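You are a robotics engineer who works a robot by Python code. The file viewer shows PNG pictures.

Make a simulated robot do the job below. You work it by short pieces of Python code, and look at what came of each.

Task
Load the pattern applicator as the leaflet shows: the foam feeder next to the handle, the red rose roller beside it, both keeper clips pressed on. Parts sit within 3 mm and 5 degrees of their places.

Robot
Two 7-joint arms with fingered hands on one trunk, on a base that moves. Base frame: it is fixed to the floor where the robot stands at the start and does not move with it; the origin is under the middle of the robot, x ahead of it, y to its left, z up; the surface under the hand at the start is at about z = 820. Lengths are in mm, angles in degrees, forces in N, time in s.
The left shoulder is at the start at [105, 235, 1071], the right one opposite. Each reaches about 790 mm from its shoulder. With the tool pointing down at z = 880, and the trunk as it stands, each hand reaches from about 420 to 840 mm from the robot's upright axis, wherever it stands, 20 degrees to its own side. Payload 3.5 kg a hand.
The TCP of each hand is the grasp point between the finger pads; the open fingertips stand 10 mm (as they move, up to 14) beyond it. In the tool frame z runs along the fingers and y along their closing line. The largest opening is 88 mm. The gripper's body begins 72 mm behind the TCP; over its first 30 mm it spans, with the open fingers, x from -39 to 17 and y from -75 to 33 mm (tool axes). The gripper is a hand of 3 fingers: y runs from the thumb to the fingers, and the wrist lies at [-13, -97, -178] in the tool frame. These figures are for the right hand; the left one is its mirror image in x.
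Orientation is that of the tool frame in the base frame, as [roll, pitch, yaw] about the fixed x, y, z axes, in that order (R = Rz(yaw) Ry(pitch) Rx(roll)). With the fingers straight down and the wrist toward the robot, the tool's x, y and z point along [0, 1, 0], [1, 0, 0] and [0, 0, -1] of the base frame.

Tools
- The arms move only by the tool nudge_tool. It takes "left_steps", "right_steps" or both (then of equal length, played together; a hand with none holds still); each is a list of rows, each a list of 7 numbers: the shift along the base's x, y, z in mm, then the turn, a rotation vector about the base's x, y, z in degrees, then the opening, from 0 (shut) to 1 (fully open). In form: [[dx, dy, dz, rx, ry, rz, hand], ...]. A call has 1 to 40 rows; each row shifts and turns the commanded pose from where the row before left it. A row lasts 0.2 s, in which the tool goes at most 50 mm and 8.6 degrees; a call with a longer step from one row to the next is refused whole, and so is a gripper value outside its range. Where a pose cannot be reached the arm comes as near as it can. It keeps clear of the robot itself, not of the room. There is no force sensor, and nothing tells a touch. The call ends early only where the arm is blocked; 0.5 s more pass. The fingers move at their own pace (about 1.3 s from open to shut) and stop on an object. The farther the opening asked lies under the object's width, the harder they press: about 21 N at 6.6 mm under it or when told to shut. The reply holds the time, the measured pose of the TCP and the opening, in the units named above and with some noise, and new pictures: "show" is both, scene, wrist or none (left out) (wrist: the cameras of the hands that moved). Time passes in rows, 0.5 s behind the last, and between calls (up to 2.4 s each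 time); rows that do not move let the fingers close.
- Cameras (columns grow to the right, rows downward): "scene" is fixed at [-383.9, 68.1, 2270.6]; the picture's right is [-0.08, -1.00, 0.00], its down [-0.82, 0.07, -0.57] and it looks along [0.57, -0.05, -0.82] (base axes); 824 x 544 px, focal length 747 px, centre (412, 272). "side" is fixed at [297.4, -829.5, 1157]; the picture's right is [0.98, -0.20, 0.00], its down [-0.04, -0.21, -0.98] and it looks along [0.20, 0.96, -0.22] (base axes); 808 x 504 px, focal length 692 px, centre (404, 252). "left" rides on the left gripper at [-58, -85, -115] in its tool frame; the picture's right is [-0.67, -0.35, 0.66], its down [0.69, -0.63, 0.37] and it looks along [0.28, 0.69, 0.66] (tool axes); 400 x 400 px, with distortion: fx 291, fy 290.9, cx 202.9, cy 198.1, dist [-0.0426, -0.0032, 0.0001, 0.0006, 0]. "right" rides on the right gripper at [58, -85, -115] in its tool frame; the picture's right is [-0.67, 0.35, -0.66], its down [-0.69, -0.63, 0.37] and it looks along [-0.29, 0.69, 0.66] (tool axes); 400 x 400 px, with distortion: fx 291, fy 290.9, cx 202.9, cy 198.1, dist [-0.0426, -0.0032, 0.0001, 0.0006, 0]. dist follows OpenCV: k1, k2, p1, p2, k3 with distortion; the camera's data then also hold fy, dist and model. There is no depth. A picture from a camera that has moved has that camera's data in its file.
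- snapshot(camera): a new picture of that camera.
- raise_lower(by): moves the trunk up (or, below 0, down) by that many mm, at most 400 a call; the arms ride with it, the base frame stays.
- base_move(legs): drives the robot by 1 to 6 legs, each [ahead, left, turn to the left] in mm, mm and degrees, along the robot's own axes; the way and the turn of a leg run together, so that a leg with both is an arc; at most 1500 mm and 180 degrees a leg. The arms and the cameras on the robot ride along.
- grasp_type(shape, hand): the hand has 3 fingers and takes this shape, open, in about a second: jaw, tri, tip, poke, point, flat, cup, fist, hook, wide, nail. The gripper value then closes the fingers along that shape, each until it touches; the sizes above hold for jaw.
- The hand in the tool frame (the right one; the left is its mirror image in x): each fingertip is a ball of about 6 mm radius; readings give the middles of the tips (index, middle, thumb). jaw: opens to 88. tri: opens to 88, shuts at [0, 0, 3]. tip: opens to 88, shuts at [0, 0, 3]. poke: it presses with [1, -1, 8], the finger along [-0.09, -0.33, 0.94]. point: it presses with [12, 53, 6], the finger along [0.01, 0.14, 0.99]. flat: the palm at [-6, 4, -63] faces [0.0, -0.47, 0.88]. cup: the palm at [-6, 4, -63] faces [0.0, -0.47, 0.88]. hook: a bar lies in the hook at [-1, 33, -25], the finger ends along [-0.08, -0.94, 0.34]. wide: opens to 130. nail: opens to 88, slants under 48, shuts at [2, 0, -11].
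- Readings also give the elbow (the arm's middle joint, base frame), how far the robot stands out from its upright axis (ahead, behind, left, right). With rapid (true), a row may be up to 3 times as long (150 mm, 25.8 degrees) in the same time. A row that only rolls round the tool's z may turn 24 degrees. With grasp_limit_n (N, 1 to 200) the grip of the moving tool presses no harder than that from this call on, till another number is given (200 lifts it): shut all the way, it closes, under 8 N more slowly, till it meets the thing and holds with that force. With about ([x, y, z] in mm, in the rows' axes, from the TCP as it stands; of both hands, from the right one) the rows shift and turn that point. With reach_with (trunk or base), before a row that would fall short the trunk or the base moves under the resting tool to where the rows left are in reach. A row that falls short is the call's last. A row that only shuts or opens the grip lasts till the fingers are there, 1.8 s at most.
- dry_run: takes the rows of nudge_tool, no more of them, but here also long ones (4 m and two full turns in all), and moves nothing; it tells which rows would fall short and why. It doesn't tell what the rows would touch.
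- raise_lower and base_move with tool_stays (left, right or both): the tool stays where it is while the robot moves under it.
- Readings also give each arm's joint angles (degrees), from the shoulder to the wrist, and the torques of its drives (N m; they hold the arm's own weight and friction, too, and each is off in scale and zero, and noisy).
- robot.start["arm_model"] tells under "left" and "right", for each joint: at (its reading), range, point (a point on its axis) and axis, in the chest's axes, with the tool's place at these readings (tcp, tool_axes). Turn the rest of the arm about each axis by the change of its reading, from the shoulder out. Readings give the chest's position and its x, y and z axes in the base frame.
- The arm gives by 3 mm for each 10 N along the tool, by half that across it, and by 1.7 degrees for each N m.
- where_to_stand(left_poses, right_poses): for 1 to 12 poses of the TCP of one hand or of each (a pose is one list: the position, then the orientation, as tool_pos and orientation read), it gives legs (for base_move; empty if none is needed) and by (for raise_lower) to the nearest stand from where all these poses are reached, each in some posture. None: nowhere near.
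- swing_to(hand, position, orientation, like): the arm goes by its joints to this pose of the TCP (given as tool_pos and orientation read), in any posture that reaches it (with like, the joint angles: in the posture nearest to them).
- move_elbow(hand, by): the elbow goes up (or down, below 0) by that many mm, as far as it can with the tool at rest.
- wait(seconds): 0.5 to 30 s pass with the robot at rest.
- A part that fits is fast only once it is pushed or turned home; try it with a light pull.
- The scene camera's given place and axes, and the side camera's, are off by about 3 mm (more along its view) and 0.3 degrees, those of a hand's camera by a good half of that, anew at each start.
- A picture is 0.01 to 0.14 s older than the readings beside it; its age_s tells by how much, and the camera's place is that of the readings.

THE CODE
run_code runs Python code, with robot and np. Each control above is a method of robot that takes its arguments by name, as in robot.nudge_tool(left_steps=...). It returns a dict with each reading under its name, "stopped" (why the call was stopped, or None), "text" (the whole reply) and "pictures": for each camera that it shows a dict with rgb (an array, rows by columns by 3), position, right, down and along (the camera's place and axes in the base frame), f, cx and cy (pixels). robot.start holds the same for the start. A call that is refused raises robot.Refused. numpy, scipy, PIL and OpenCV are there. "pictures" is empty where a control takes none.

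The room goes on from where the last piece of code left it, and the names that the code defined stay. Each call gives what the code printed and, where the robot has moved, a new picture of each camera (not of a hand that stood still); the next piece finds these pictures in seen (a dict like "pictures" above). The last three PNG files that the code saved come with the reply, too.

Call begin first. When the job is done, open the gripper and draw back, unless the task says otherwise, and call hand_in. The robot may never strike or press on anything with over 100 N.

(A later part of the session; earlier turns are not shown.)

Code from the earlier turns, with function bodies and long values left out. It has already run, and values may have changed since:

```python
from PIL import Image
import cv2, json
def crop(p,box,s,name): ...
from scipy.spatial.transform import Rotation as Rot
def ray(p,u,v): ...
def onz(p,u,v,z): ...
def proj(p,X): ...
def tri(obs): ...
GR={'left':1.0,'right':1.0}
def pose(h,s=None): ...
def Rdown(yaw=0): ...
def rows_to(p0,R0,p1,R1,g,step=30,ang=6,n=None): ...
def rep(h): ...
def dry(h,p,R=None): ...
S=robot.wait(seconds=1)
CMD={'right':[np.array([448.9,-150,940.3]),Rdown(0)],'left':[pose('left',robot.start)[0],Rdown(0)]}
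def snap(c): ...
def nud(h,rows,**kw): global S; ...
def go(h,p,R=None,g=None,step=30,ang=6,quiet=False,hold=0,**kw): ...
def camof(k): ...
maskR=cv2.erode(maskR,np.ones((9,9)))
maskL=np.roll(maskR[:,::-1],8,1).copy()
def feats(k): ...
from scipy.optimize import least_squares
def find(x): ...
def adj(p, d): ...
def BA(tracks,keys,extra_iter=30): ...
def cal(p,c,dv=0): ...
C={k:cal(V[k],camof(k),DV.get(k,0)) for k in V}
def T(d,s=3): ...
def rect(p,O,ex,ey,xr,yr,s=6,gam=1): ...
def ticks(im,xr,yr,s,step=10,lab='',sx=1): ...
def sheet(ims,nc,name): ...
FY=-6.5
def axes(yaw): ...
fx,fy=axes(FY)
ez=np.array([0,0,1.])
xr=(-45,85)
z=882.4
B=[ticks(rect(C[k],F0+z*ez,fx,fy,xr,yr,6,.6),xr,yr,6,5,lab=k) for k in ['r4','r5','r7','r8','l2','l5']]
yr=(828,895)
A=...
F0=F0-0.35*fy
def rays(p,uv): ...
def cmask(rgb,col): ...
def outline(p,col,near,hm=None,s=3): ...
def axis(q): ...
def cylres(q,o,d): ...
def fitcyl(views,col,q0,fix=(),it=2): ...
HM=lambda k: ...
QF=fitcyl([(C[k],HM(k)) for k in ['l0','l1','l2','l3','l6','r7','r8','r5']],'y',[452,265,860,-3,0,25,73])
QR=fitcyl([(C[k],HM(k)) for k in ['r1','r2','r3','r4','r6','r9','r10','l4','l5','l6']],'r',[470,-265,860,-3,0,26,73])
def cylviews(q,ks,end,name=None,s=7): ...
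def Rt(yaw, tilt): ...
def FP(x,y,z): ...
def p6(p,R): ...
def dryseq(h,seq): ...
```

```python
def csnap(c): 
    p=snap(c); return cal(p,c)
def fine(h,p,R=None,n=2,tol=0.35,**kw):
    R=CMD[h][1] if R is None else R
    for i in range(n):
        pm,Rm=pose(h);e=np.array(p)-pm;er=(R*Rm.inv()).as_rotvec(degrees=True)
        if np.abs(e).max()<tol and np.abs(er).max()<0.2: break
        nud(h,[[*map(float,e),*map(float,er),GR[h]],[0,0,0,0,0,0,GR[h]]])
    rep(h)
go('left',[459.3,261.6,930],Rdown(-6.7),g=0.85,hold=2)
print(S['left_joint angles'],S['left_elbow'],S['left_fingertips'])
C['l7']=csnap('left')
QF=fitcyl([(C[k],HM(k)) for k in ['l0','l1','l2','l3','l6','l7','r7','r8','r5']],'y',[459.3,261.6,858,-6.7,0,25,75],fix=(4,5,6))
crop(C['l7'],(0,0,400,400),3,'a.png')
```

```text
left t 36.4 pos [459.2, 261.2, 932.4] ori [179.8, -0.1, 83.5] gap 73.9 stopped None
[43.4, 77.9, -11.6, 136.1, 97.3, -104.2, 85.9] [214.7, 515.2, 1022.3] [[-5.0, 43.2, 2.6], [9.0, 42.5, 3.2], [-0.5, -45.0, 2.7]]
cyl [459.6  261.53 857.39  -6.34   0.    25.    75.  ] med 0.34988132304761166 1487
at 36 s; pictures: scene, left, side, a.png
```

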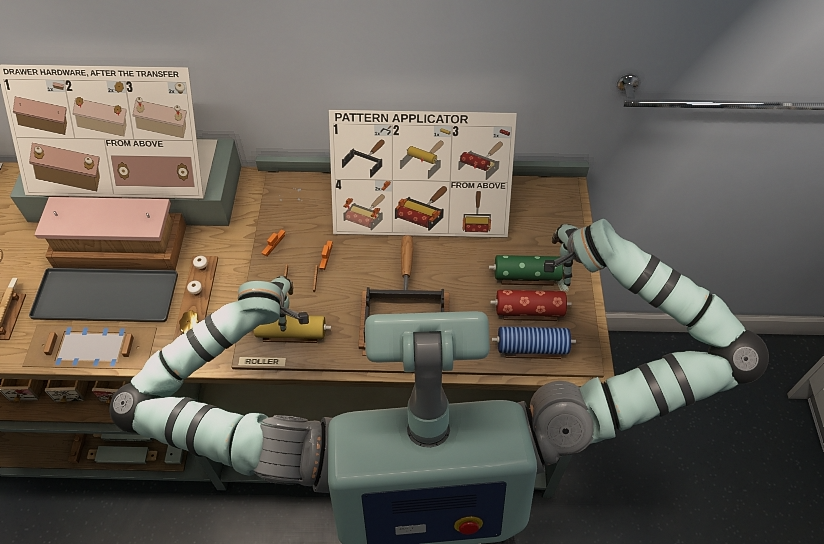

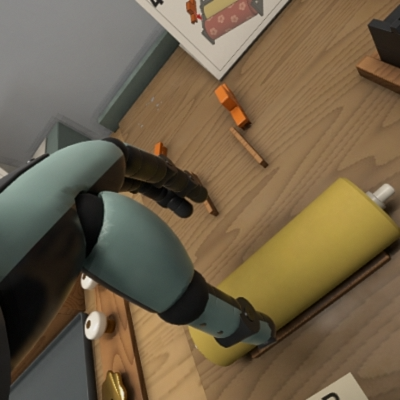

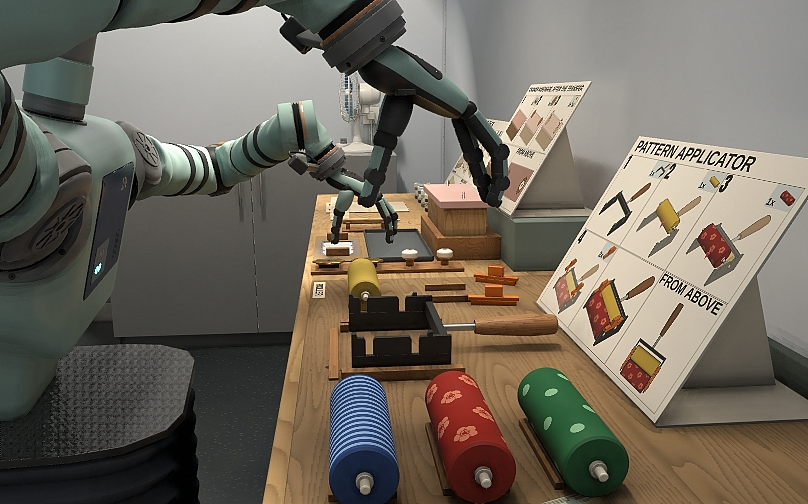

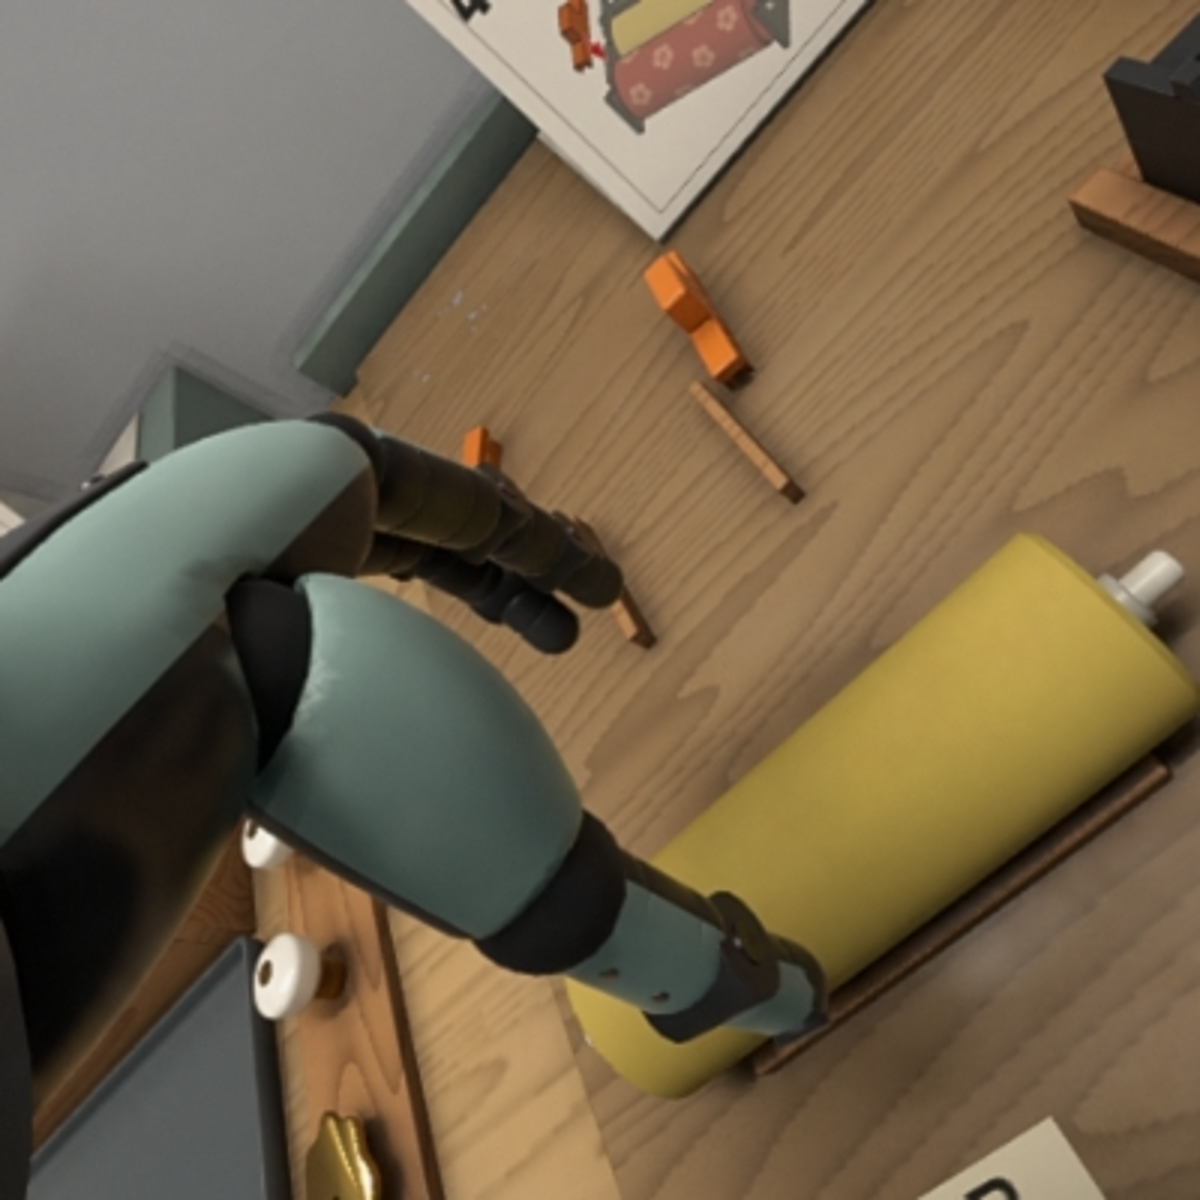

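```python
go('left',[460.2,261.5,875],Rdown(-6.5),step=15,hold=1)
go('left',[460.2,261.5,857],Rdown(-6.5),step=8,hold=2)
fine('left',[460.2,261.5,858],Rdown(-6.5))
print(S['left_elbow'])
nud('left',[[0,0,0,0,0,0,0.66]],grasp_limit_n=15);rep('left');print(S['left_fingertips'])
nud('left',[[0,0,0,0,0,0,0.3],[0,0,0,0,0,0,0.3]]);rep('left');print(S['left_fingertips'])
```

```text
left t 37.5 pos [459.3, 258.9, 878.3] ori [179.9, -0.1, 83.4] gap 73.9 stopped None
left t 38.5 pos [459.2, 260.2, 858.5] ori [179.9, -0.1, 83.4] gap 73.9 stopped None
left t 39.7 pos [460.2, 260.4, 859.6] ori [-179.5, 0.3, 83.8] gap 73.9 stopped None
[196.4, 506.0, 962.4]
left t 40.9 pos [460.1, 260.4, 859.6] ori [-179.5, 0.3, 83.8] gap 57.3 stopped None
[[-5.1, 33.7, 2.5], [9.9, 35.8, 2.8], [-0.2, -35.0, 2.8]]
left t 42.1 pos [459.9, 260.5, 859.8] ori [-179.5, 0.3, 83.8] gap 43.0 stopped None
[[-4.9, 27.3, 2.8], [8.8, 28.2, 2.9], [0.3, -29.0, 2.5]]
at 42 s; pictures: scene, left, side
```

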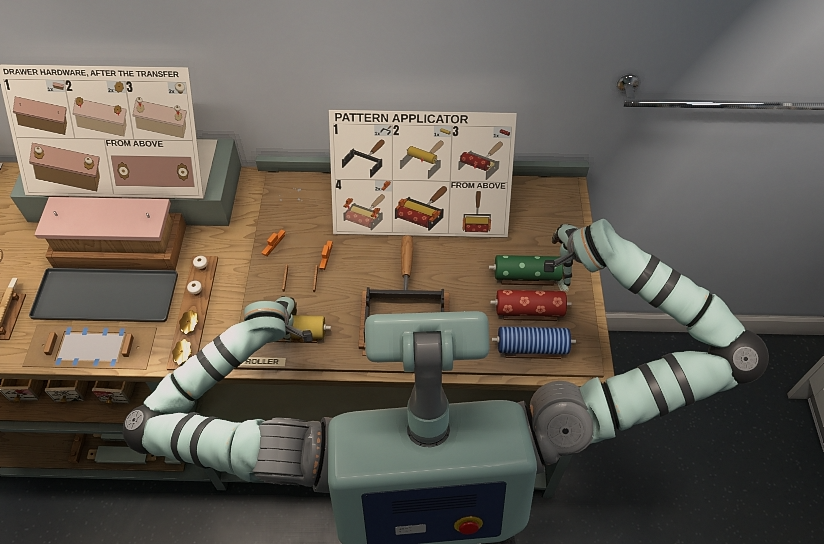

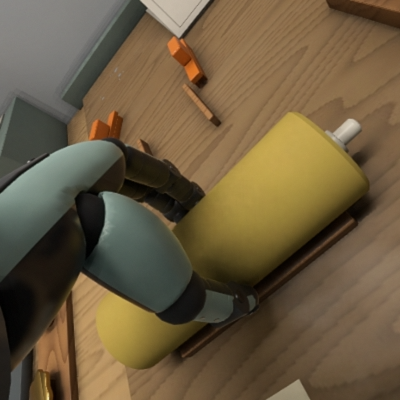

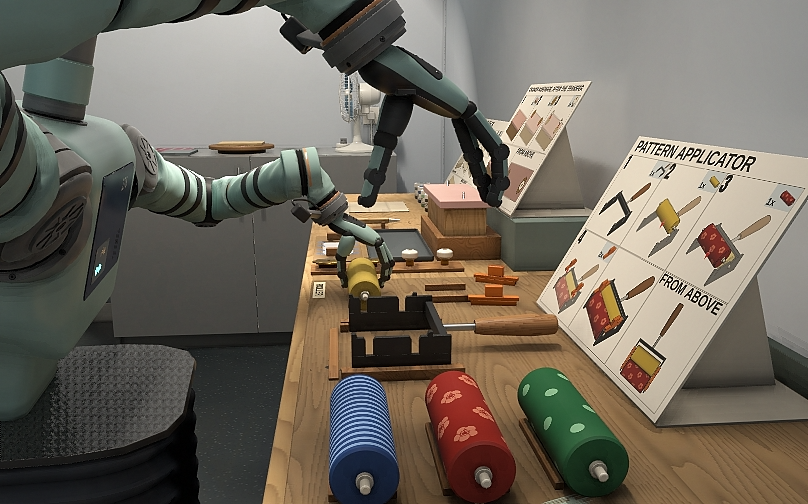

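```python
go('left',CMD['left'][0]+[0,0,25],step=6,hold=1)
go('left',[460,261,950],Rdown(-6.5),step=15,hold=2)
print(S['left_fingertips'])
C['l8']=csnap('left');crop(C['l8'],(0,0,400,400),3,'a.png')
def intool(h,q):
    p,R=pose(h);c=R.inv().apply(q[:3]-p);a=R.inv().apply(axis(q));print('in tool',c,a*57.3);return c,a
p,R=pose('left')
maskLc=maskL.copy();cv2.circle(maskLc,(195,200),25,0,-1)
q=fitcyl([(C['l8'],maskLc)],'y',[*(p+[0,0,-2]),-6.5,0,25,75],fix=(5,6));intool('left',q)
```

```text
left t 43.6 pos [460.9, 261.7, 884.9] ori [-179.5, 0.3, 83.8] gap 42.8 stopped None
left t 45.2 pos [458.9, 258.1, 951.8] ori [-179.9, 0.2, 83.8] gap 42.7 stopped None
[[-4.9, 27.3, 2.8], [8.8, 28.2, 2.9], [0.3, -29.0, 2.5]]
cyl [457.94 260.59 951.54  -6.42   0.16  25.    75.  ] med 0.14775042904553004 385
in tool [ 2.37 -1.23  0.25] [57.3   0.22 -0.36]
at 45 s; pictures: scene, left, side, a.png
```

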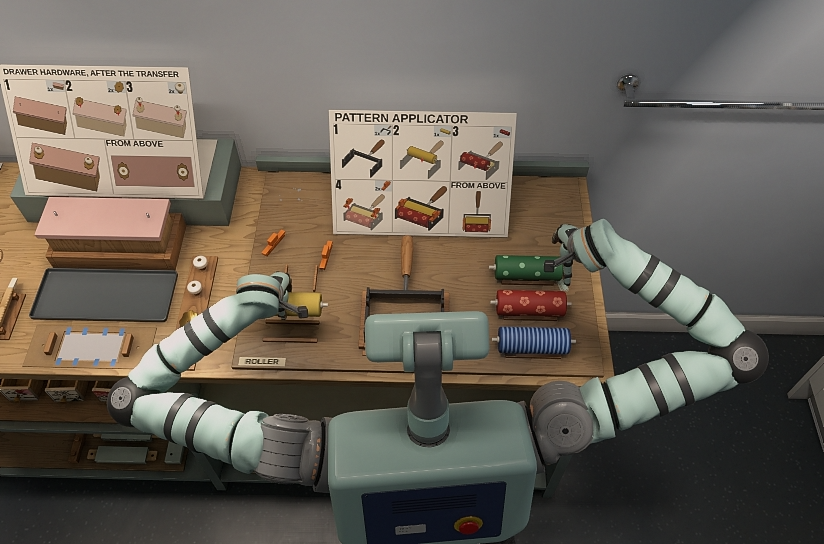

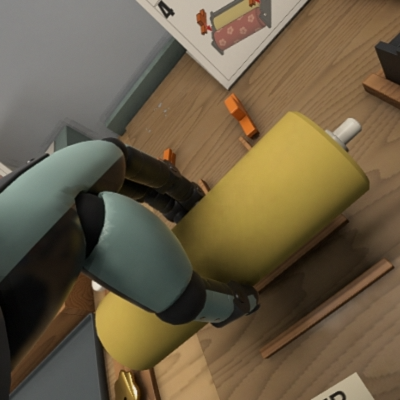

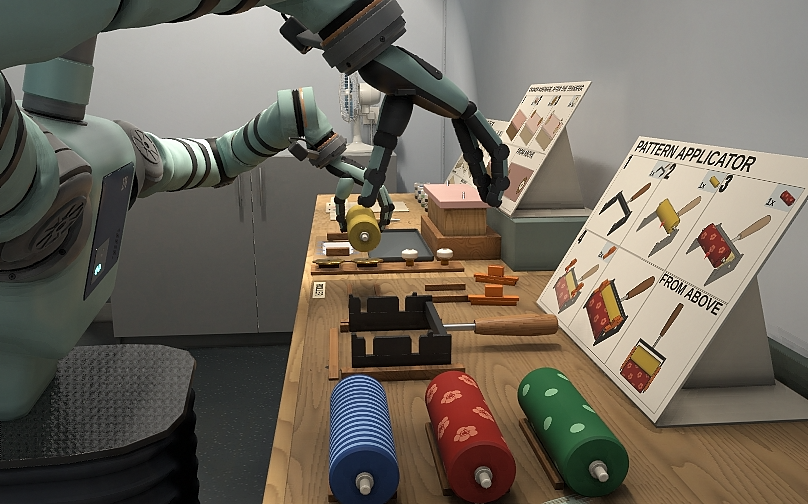

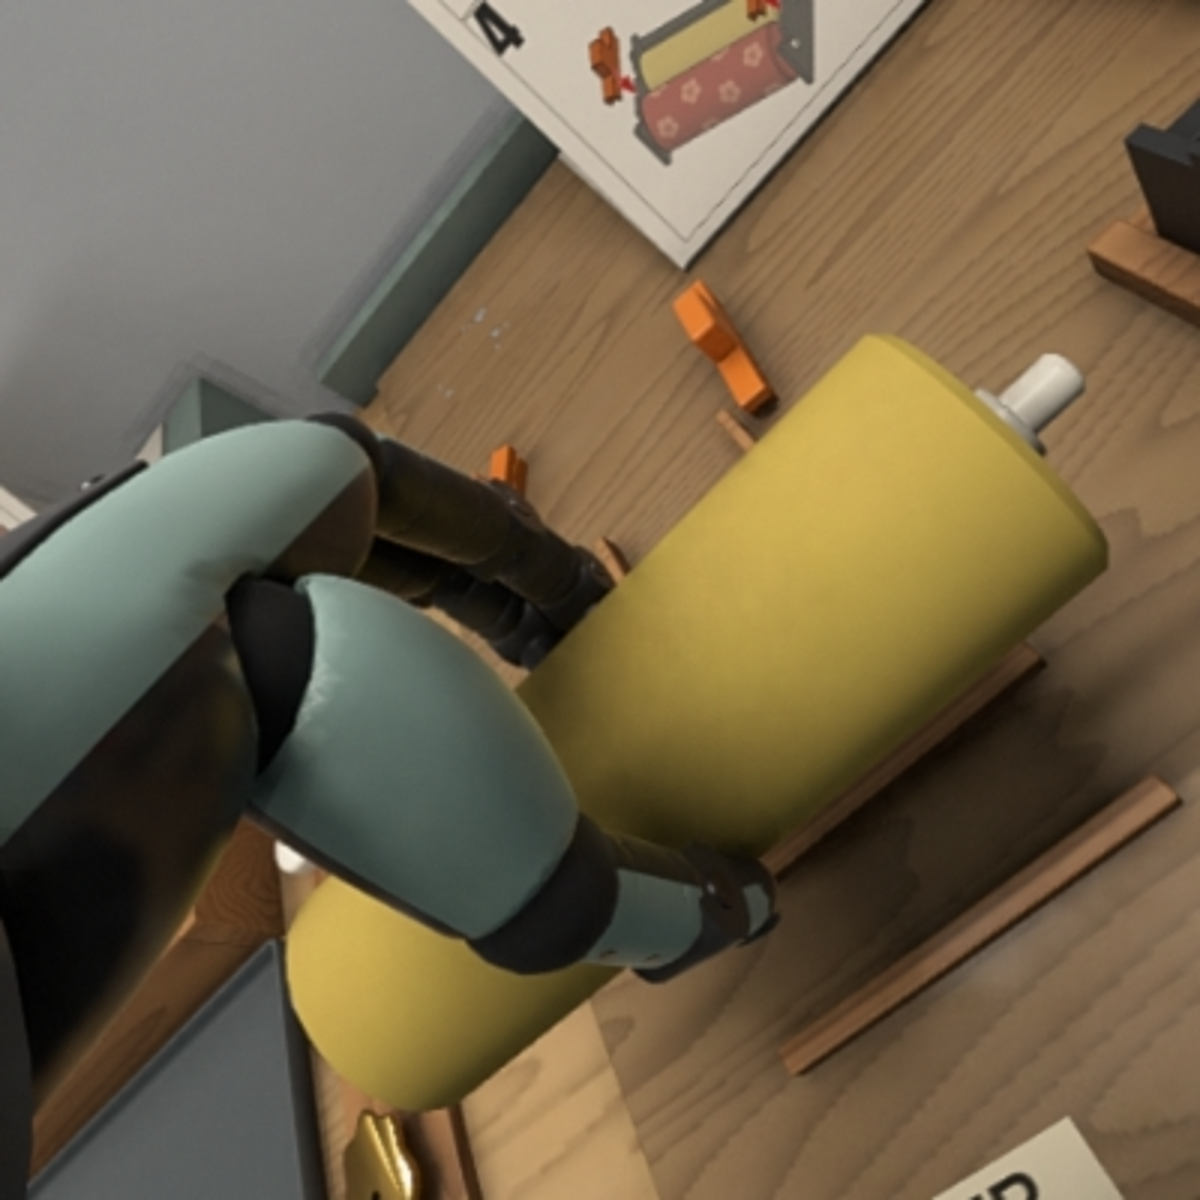

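```python
cT=np.array([1.6,-0.8,1.5])
def tcp_for(c,R,cT): return np.array(c)-R.apply(cT)
RF=Rt(FY,33)
print(dryseq('left',[(tcp_for(FP(35.6,0,960),RF,cT),RF),(tcp_for(FP(35.6,0,865),RF,cT),RF)]))
go('left',tcp_for(FP(35.6,0,960),RF,cT),RF,step=22,ang=4,hold=2)
print(S['left_joint angles'],S['left_elbow'])
go('left',tcp_for(FP(35.6,0,915),RF,cT),RF,step=12,hold=2)
print(S['left_joint angles'],S['left_elbow'])
C['l9']=csnap('left');crop(C['l9'],(0,0,400,400),3,'a.png')
```

```text
every row is in reach
left fingertips at the last pose, as now bent (base frame): [[501.0, -4.0, 882.0], [502.0, 10.0, 882.0], [454.0, 6.0, 851.0]]
left t 48.2 pos [476.6, 3.5, 965.1] ori [147.1, 0.2, 83.6] gap 41.9 stopped None
[80.5, 32.3, -59.2, 135.4, 67.4, -148.1, 139.3] [387.2, 299.0, 981.1]
left t 50.1 pos [477.4, 3.1, 920.5] ori [147.1, 0.2, 83.5] gap 42.2 stopped None
[77.9, 33.6, -67.4, 134.3, 55.4, -139.8, 138.0] [377.8, 308.4, 968.2]
at 50 s; pictures: scene, left, side, a.png
```

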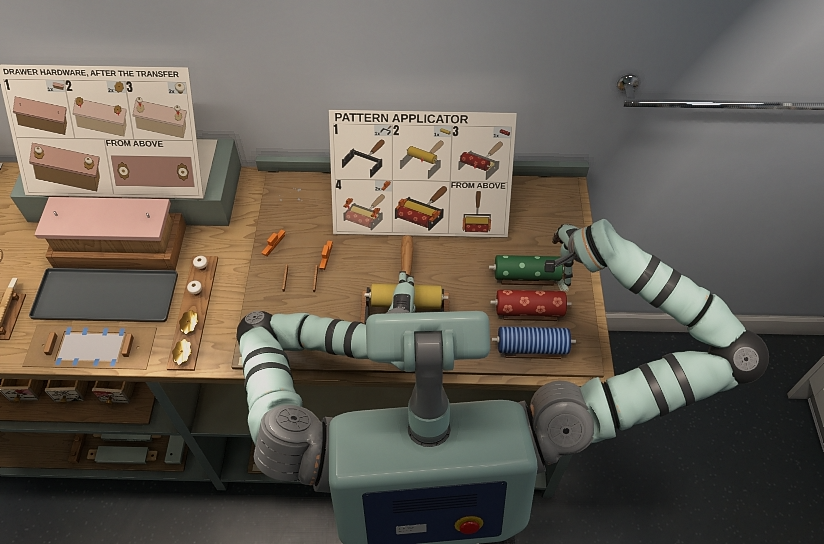

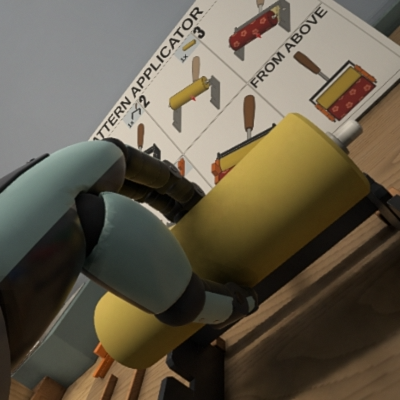

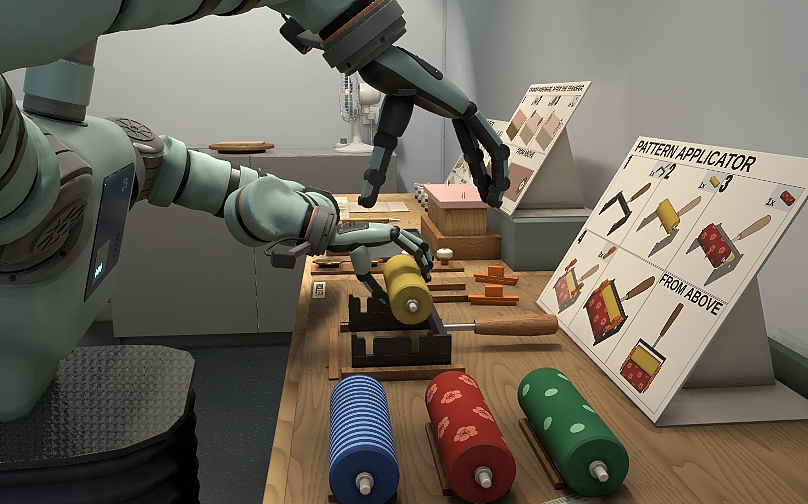

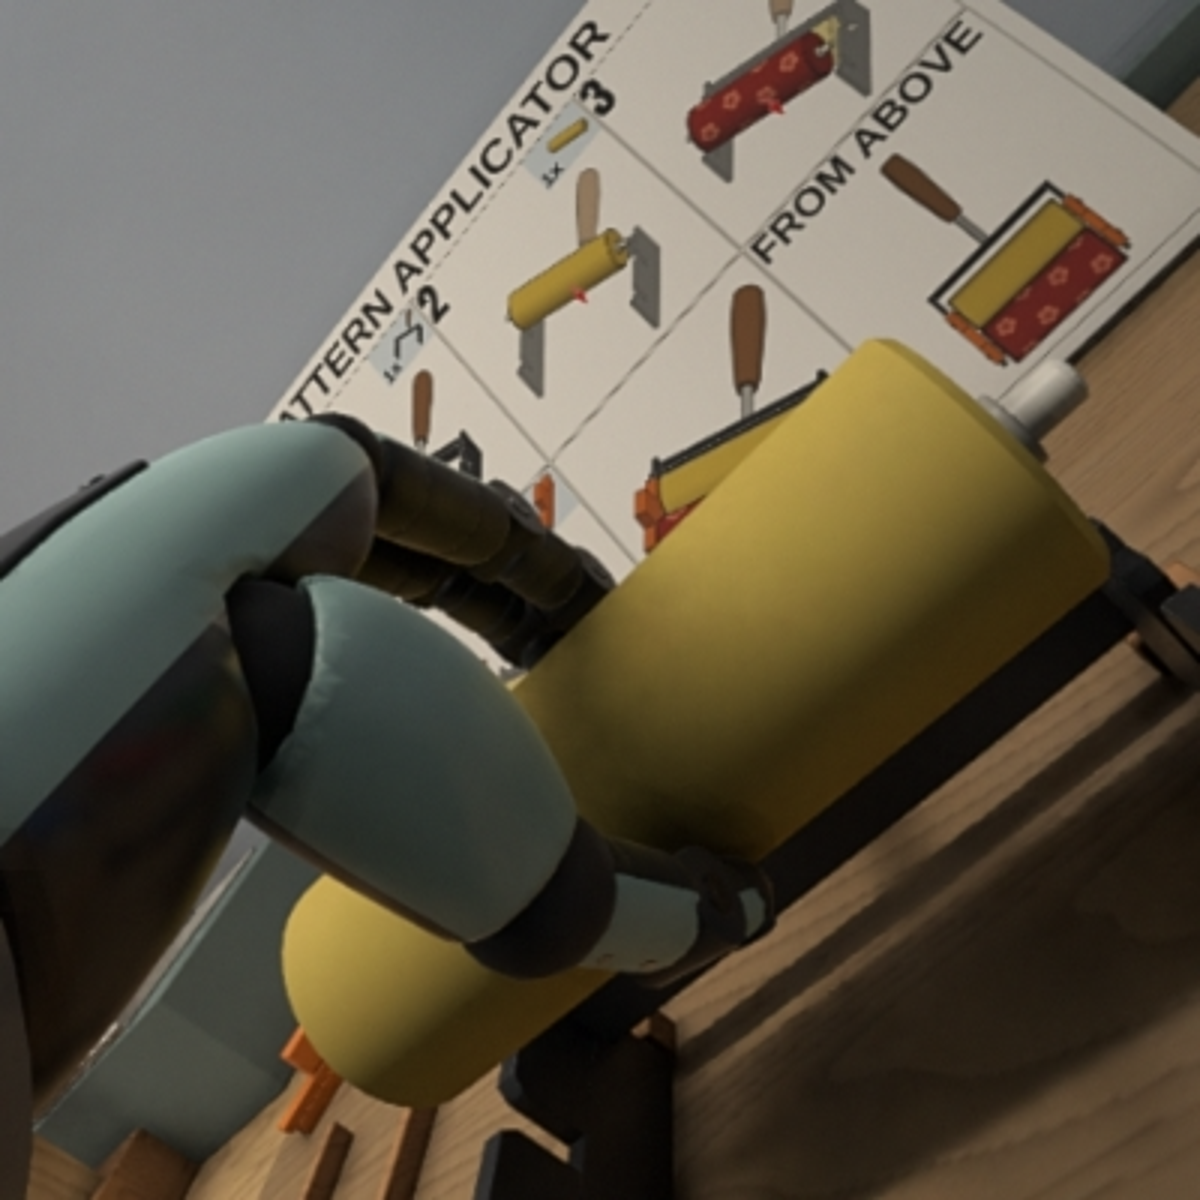

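```python
S=robot.move_elbow(hand='left',by=40);print(S['left_elbow'],S['left_joint angles']);rep('left')
go('right',[470,-250,1000],Rdown(10),step=35)
go('right',[465,-135,975],Rdown(10),step=25,hold=2);rep('left')
C['r11']=csnap('right');C['l10']=csnap('left');C['s2']=csnap('side')
def fq(q):
    c=np.array(q[:3])-F0;a=axis(q)
    L=c+83*a;R_=c-83*a
    print('frame: centre',np.array([c@fx,c@fy,c[2]]),'Lend',np.array([L@fx,L[2]]),'Rend',np.array([R_@fx,R_[2]]))
p,R=pose('left')
q=fitcyl([(C['l10'],maskLc),(C['r11'],maskR),(C['s2'],None)],'y',[*(p+R.apply(cT)),-6.5,0,25,75],fix=());intool('left',q);fq(q)
crop(C['r11'],(0,0,400,400),3,'a.png')
```

```text
[392.9, 306.9, 1011.8] [86.9, 36.7, -75.2, 134.5, 60.6, -138.5, 147.5]
left t 50.9 pos [477.2, 3.0, 920.4] ori [147.0, 0.3, 83.5] gap 42.5 stopped None
right t 51.9 pos [470.9, -248.6, 999.6] ori [180.0, 0.1, 99.8] gap 87.7 stopped None
right t 53.5 pos [466.0, -134.1, 974.1] ori [180.0, 0.0, 99.8] gap 87.7 stopped None
left t 53.5 pos [477.3, 3.2, 920.5] ori [147.2, 0.2, 83.6] gap 42.5 stopped None
cyl [476.22   4.61 920.11  -7.07  -0.55  23.76  77.03] med 0.7171881166803182 928
in tool [ 1.28 -1.25 -0.34] [57.3   0.37  0.66]
frame: centre [ 33.97  -2.66 920.11] Lend [ 34.79 919.31] Rend [ 33.15 920.9 ]
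at 54 s; pictures: scene, right, side, a.png
```

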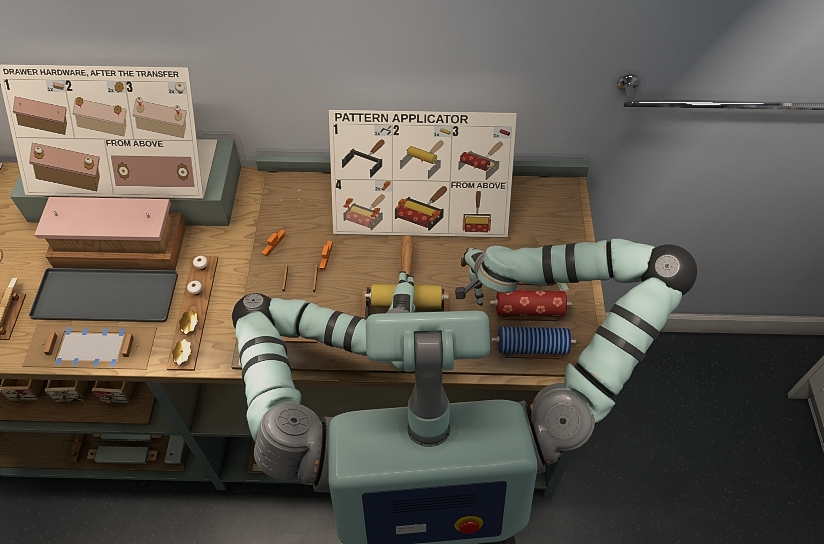

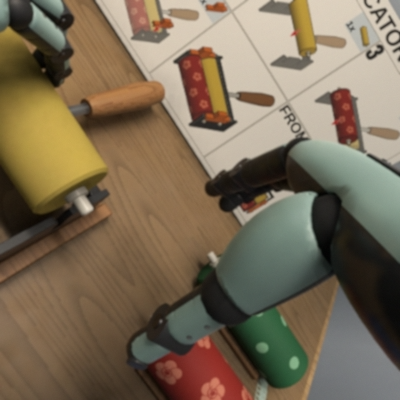

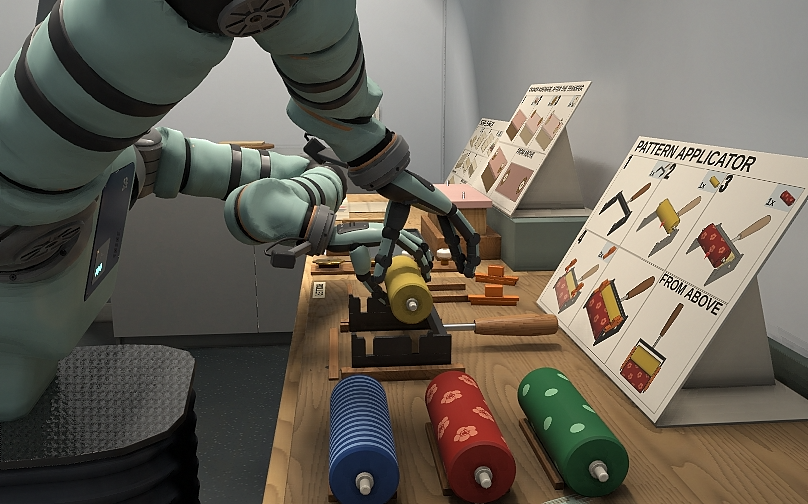

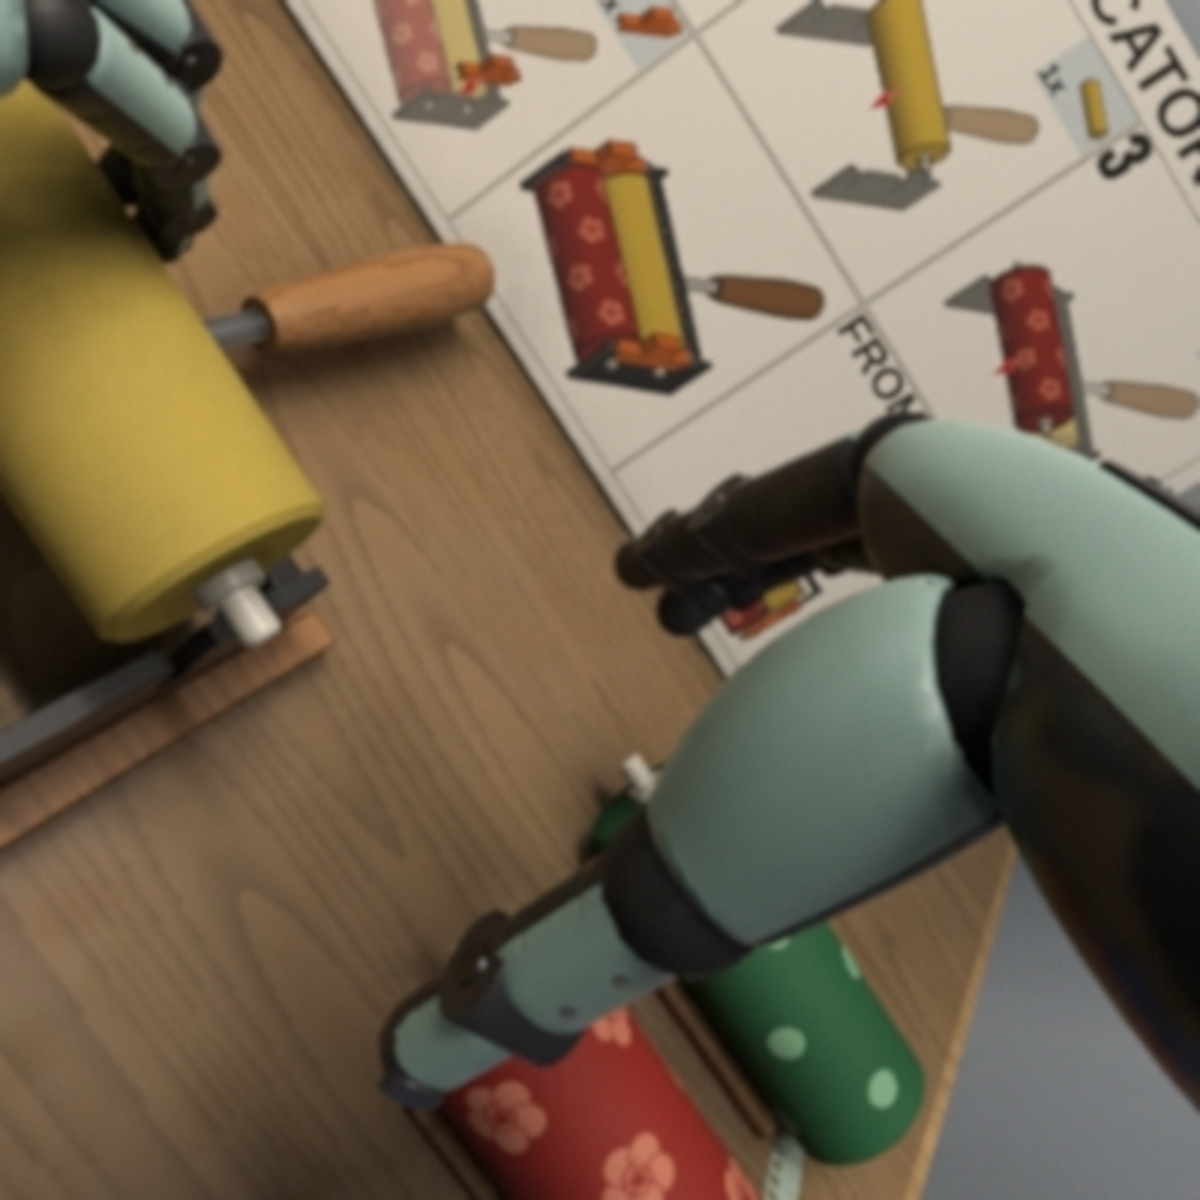

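```python
SL=[-18.2,35.6]
def frame_lines():
    prof=[(-38,833),(-38,886.4),(-32.5,886.4),(-32.5,882.4)]
    for s in SL: prof+=[(s-6.5,882.4),(s-4.5,879),(s-4.5,860.5),(s+4.5,860.5),(s+4.5,879),(s+6.5,882.4)]
    prof+=[(50.5,882.4),(50.5,886.4),(56.5,886.4),(56.5,882.4),(78.7,882.4),(78.7,833)]
    return [np.array([FP(x,y,z) for x,z in prof]) for y in(-86,-80,80,86)]
def roller_lines(q):
    c=np.array(q[:3]);a=axis(q);e1=np.cross(a,ez);e1/=np.linalg.norm(e1);e2=np.cross(e1,a);t=np.linspace(0,2*np.pi,40)[:,None]
    return [c+s*h*a+r*(np.cos(t)*e1+np.sin(t)*e2) for s in(-1,1) for h,r in[(75,q[5]),(79,7),(90,4)]]
def over(p,groups,box=None,s=3,gam=.7):
    H,W=p['rgb'].shape[:2];box=box or (0,0,W,H)
    im=np.array(Image.fromarray(p['rgb']).crop(box).resize((int((box[2]-box[0])*s),int((box[3]-box[1])*s)),Image.BICUBIC))
    im=(255*(im/255.)**gam).astype(np.uint8)
    for ls,col in groups:
        for l in ls:
            if ((l-p['position'])@p['along']).min()<20: continue
            uv=(proj(p,l)-box[:2])*s-.5
            if np.abs(uv).max()>8000: continue
            cv2.polylines(im,[np.round(uv*8).astype(np.int32)],False,col,1,cv2.LINE_AA,3)
    return im
def around(p,X,w,groups,size=520):
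    u,v=proj(p,X)[0];b=(int(u-w/2),int(v-w/2),int(u-w/2)+w,int(v-w/2)+w);return over(p,groups,b,size/w)
def cmask(rgb,col):
    h=cv2.cvtColor(rgb,cv2.COLOR_RGB2HSV).astype(int);H,Sa,Va=h[...,0],h[...,1],h[...,2]
    if col=='y': return (H>=19)&(H<=32)&(Sa>135)&(Va>25)
    if col=='r': return ((H<=8)|(H>=172))&(Sa>105)&(Va>30)
    if col=='o': return (H>=5)&(H<=16)&(Sa>185)&(Va>70)
def mv(h,d,rv=(0,0,0),n=None,hold=1,**kw):
    d=np.array(d,float);n=n or max(1,int(np.ceil(np.linalg.norm(d)/5)))
    nud(h,[[*map(float,d/n),*map(float,np.array(rv)/n),GR[h]]]*n+[[0,0,0,0,0,0,GR[h]]]*hold,**kw);rep(h)
mv('left',1.2*fx+2*fy-24*ez,hold=2)
def check(h,o,col,Rr,hm,q0=None):
    a=csnap(h);b=csnap(o);s=csnap('side');p,R=pose(h)
    q=fitcyl([(a,hm),(b,{'right':maskR,'left':maskL}[o]),(s,None)],col,q0 if q0 is not None else [*(p+R.apply(cT)),-6.5,0,Rr,75],fix=(6,));intool(h,q);fq(q)
    G=[(frame_lines(),(0,255,255)),(roller_lines(q),(255,0,255))]
    e=q[:3]+(-83 if h=='left' else 83)*axis(q)-8*ez
    sheet([around(a,e,110,G),around(b,e,80,G),around(s,q[:3]-83*axis(q)-8*ez,70,G),around(a,e,110,[]),around(b,e,80,[]),around(s,q[:3]-83*axis(q)-8*ez,70,[])],3,'a.png')
    return q,a,b,s
q,a,b,s=check('left','right','y',24.8,maskLc)
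Image.fromarray(over(a,[(frame_lines(),(0,255,255)),(roller_lines(q),(255,0,255))])).save('b.png')
```

```text
left t 55.0 pos [476.9, 6.1, 894.2] ori [147.2, 0.2, 83.6] gap 42.5 stopped None
cyl [476.56   5.62 895.13  -6.77  -0.49  24.36  75.  ] med 0.4398154685268878 792
in tool [-0.52  0.27 -0.94] [57.3   0.16  0.44]
frame: centre [ 34.2   -1.62 895.13] Lend [ 34.59 894.43] Rend [ 33.8  895.84]
at 55 s; pictures: scene, left, side, a.png, b.png
```

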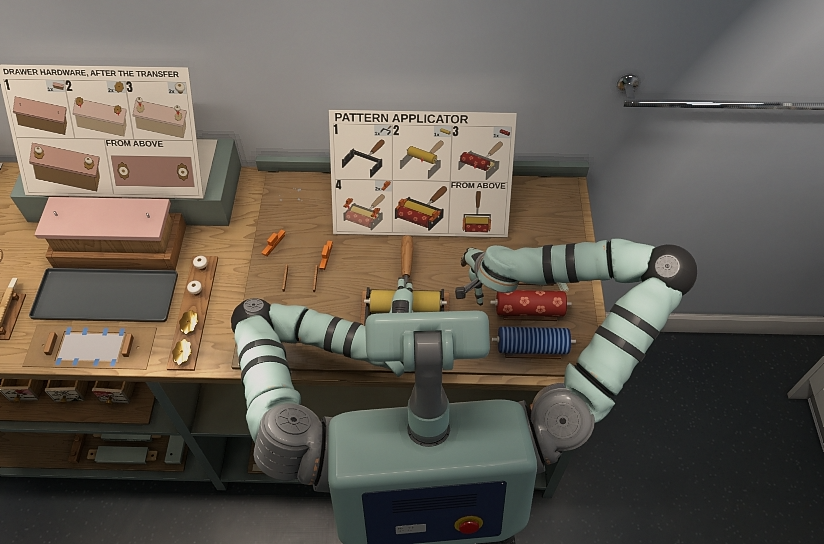

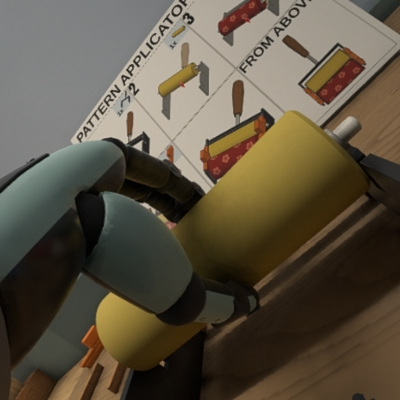

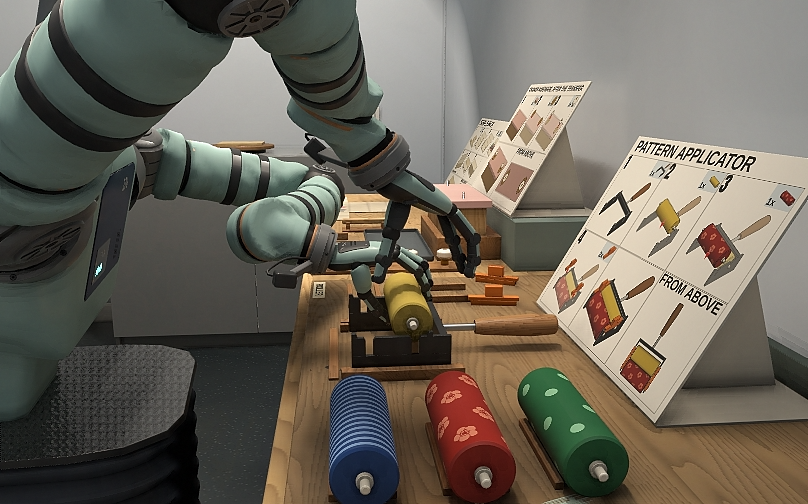

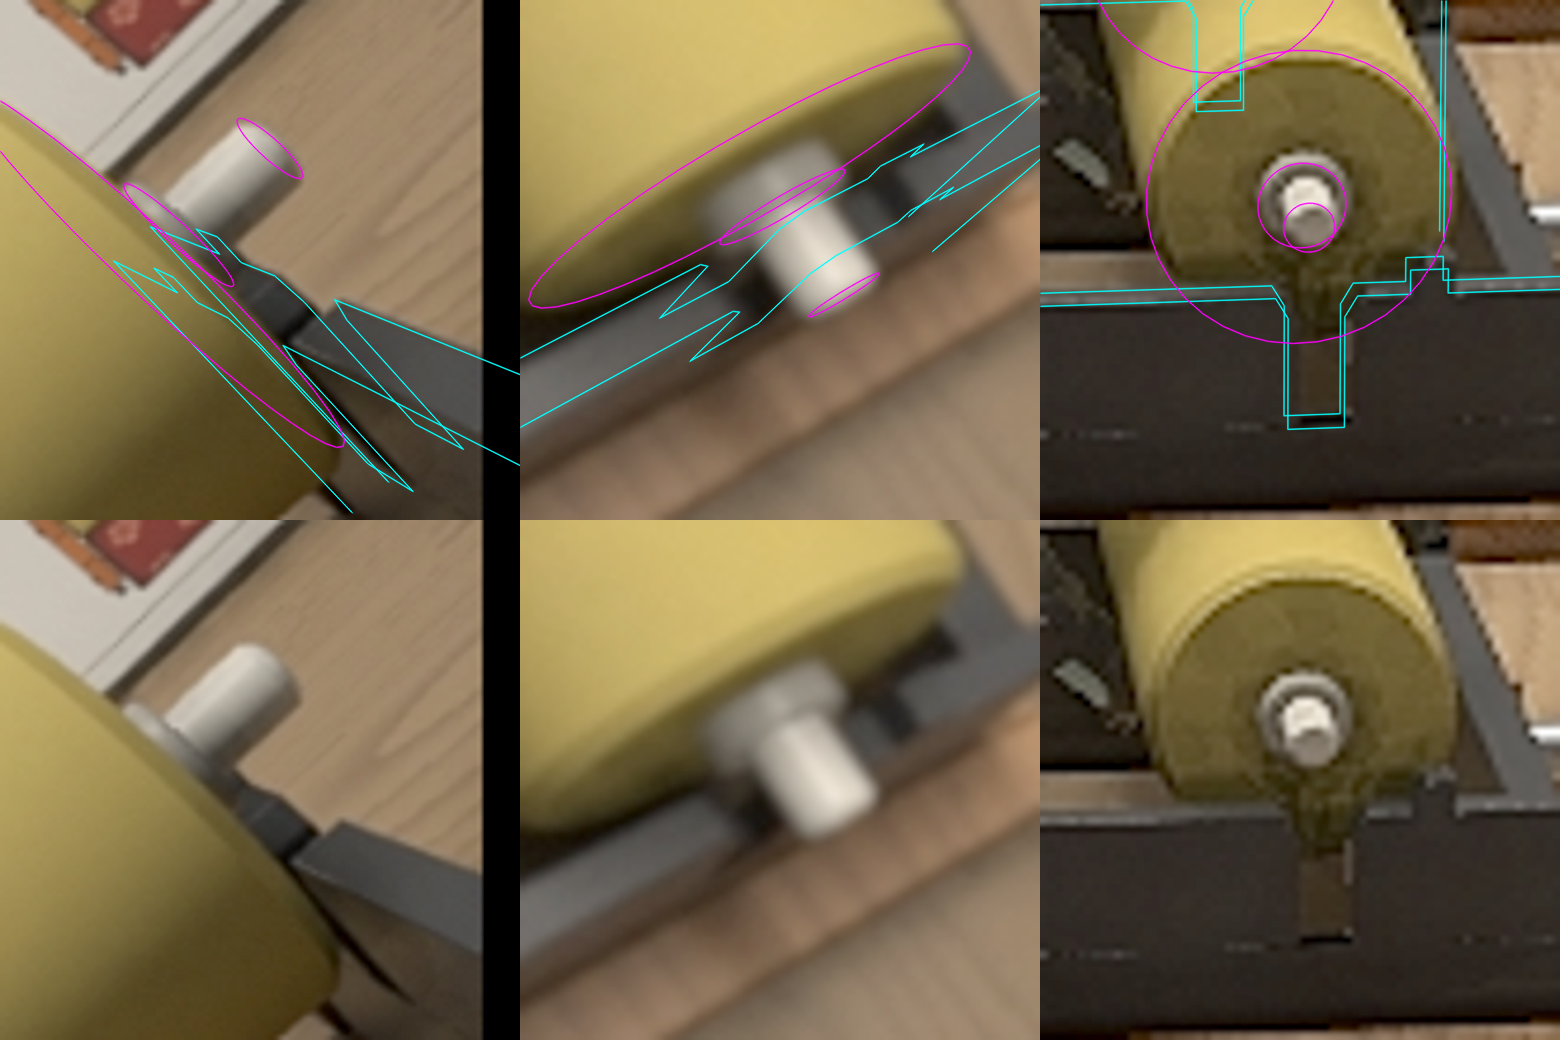

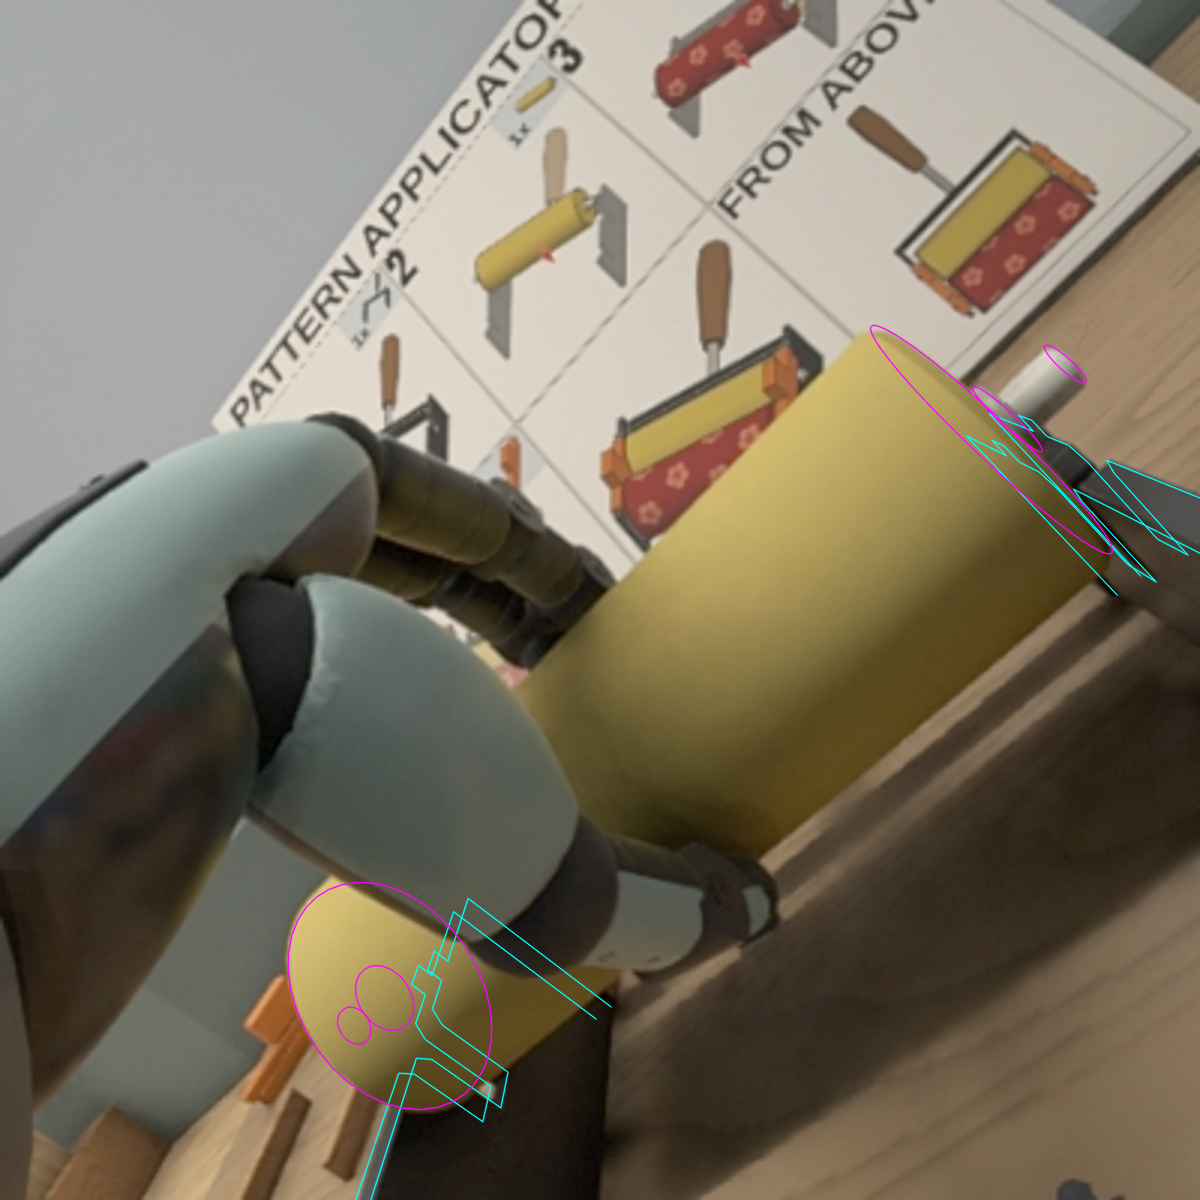

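```python
mv('left',1.8*fx+1.4*fy-5*ez,hold=2)
q,a,b,s=check('left','right','y',24.8,maskLc)
```

```text
left t 55.9 pos [481.3, 8.0, 889.9] ori [147.2, 0.2, 83.6] gap 42.5 stopped None
cyl [478.79   6.63 888.65  -6.37   0.15  24.42  75.  ] med 0.5250422210496204 804
in tool [-1.64 -2.65 -0.22] [57.3   0.16 -0.31]
frame: centre [ 36.29  -0.36 888.65] Lend [ 36.1  888.87] Rend [ 36.49 888.44]
at 56 s; pictures: scene, left, side, a.png
```

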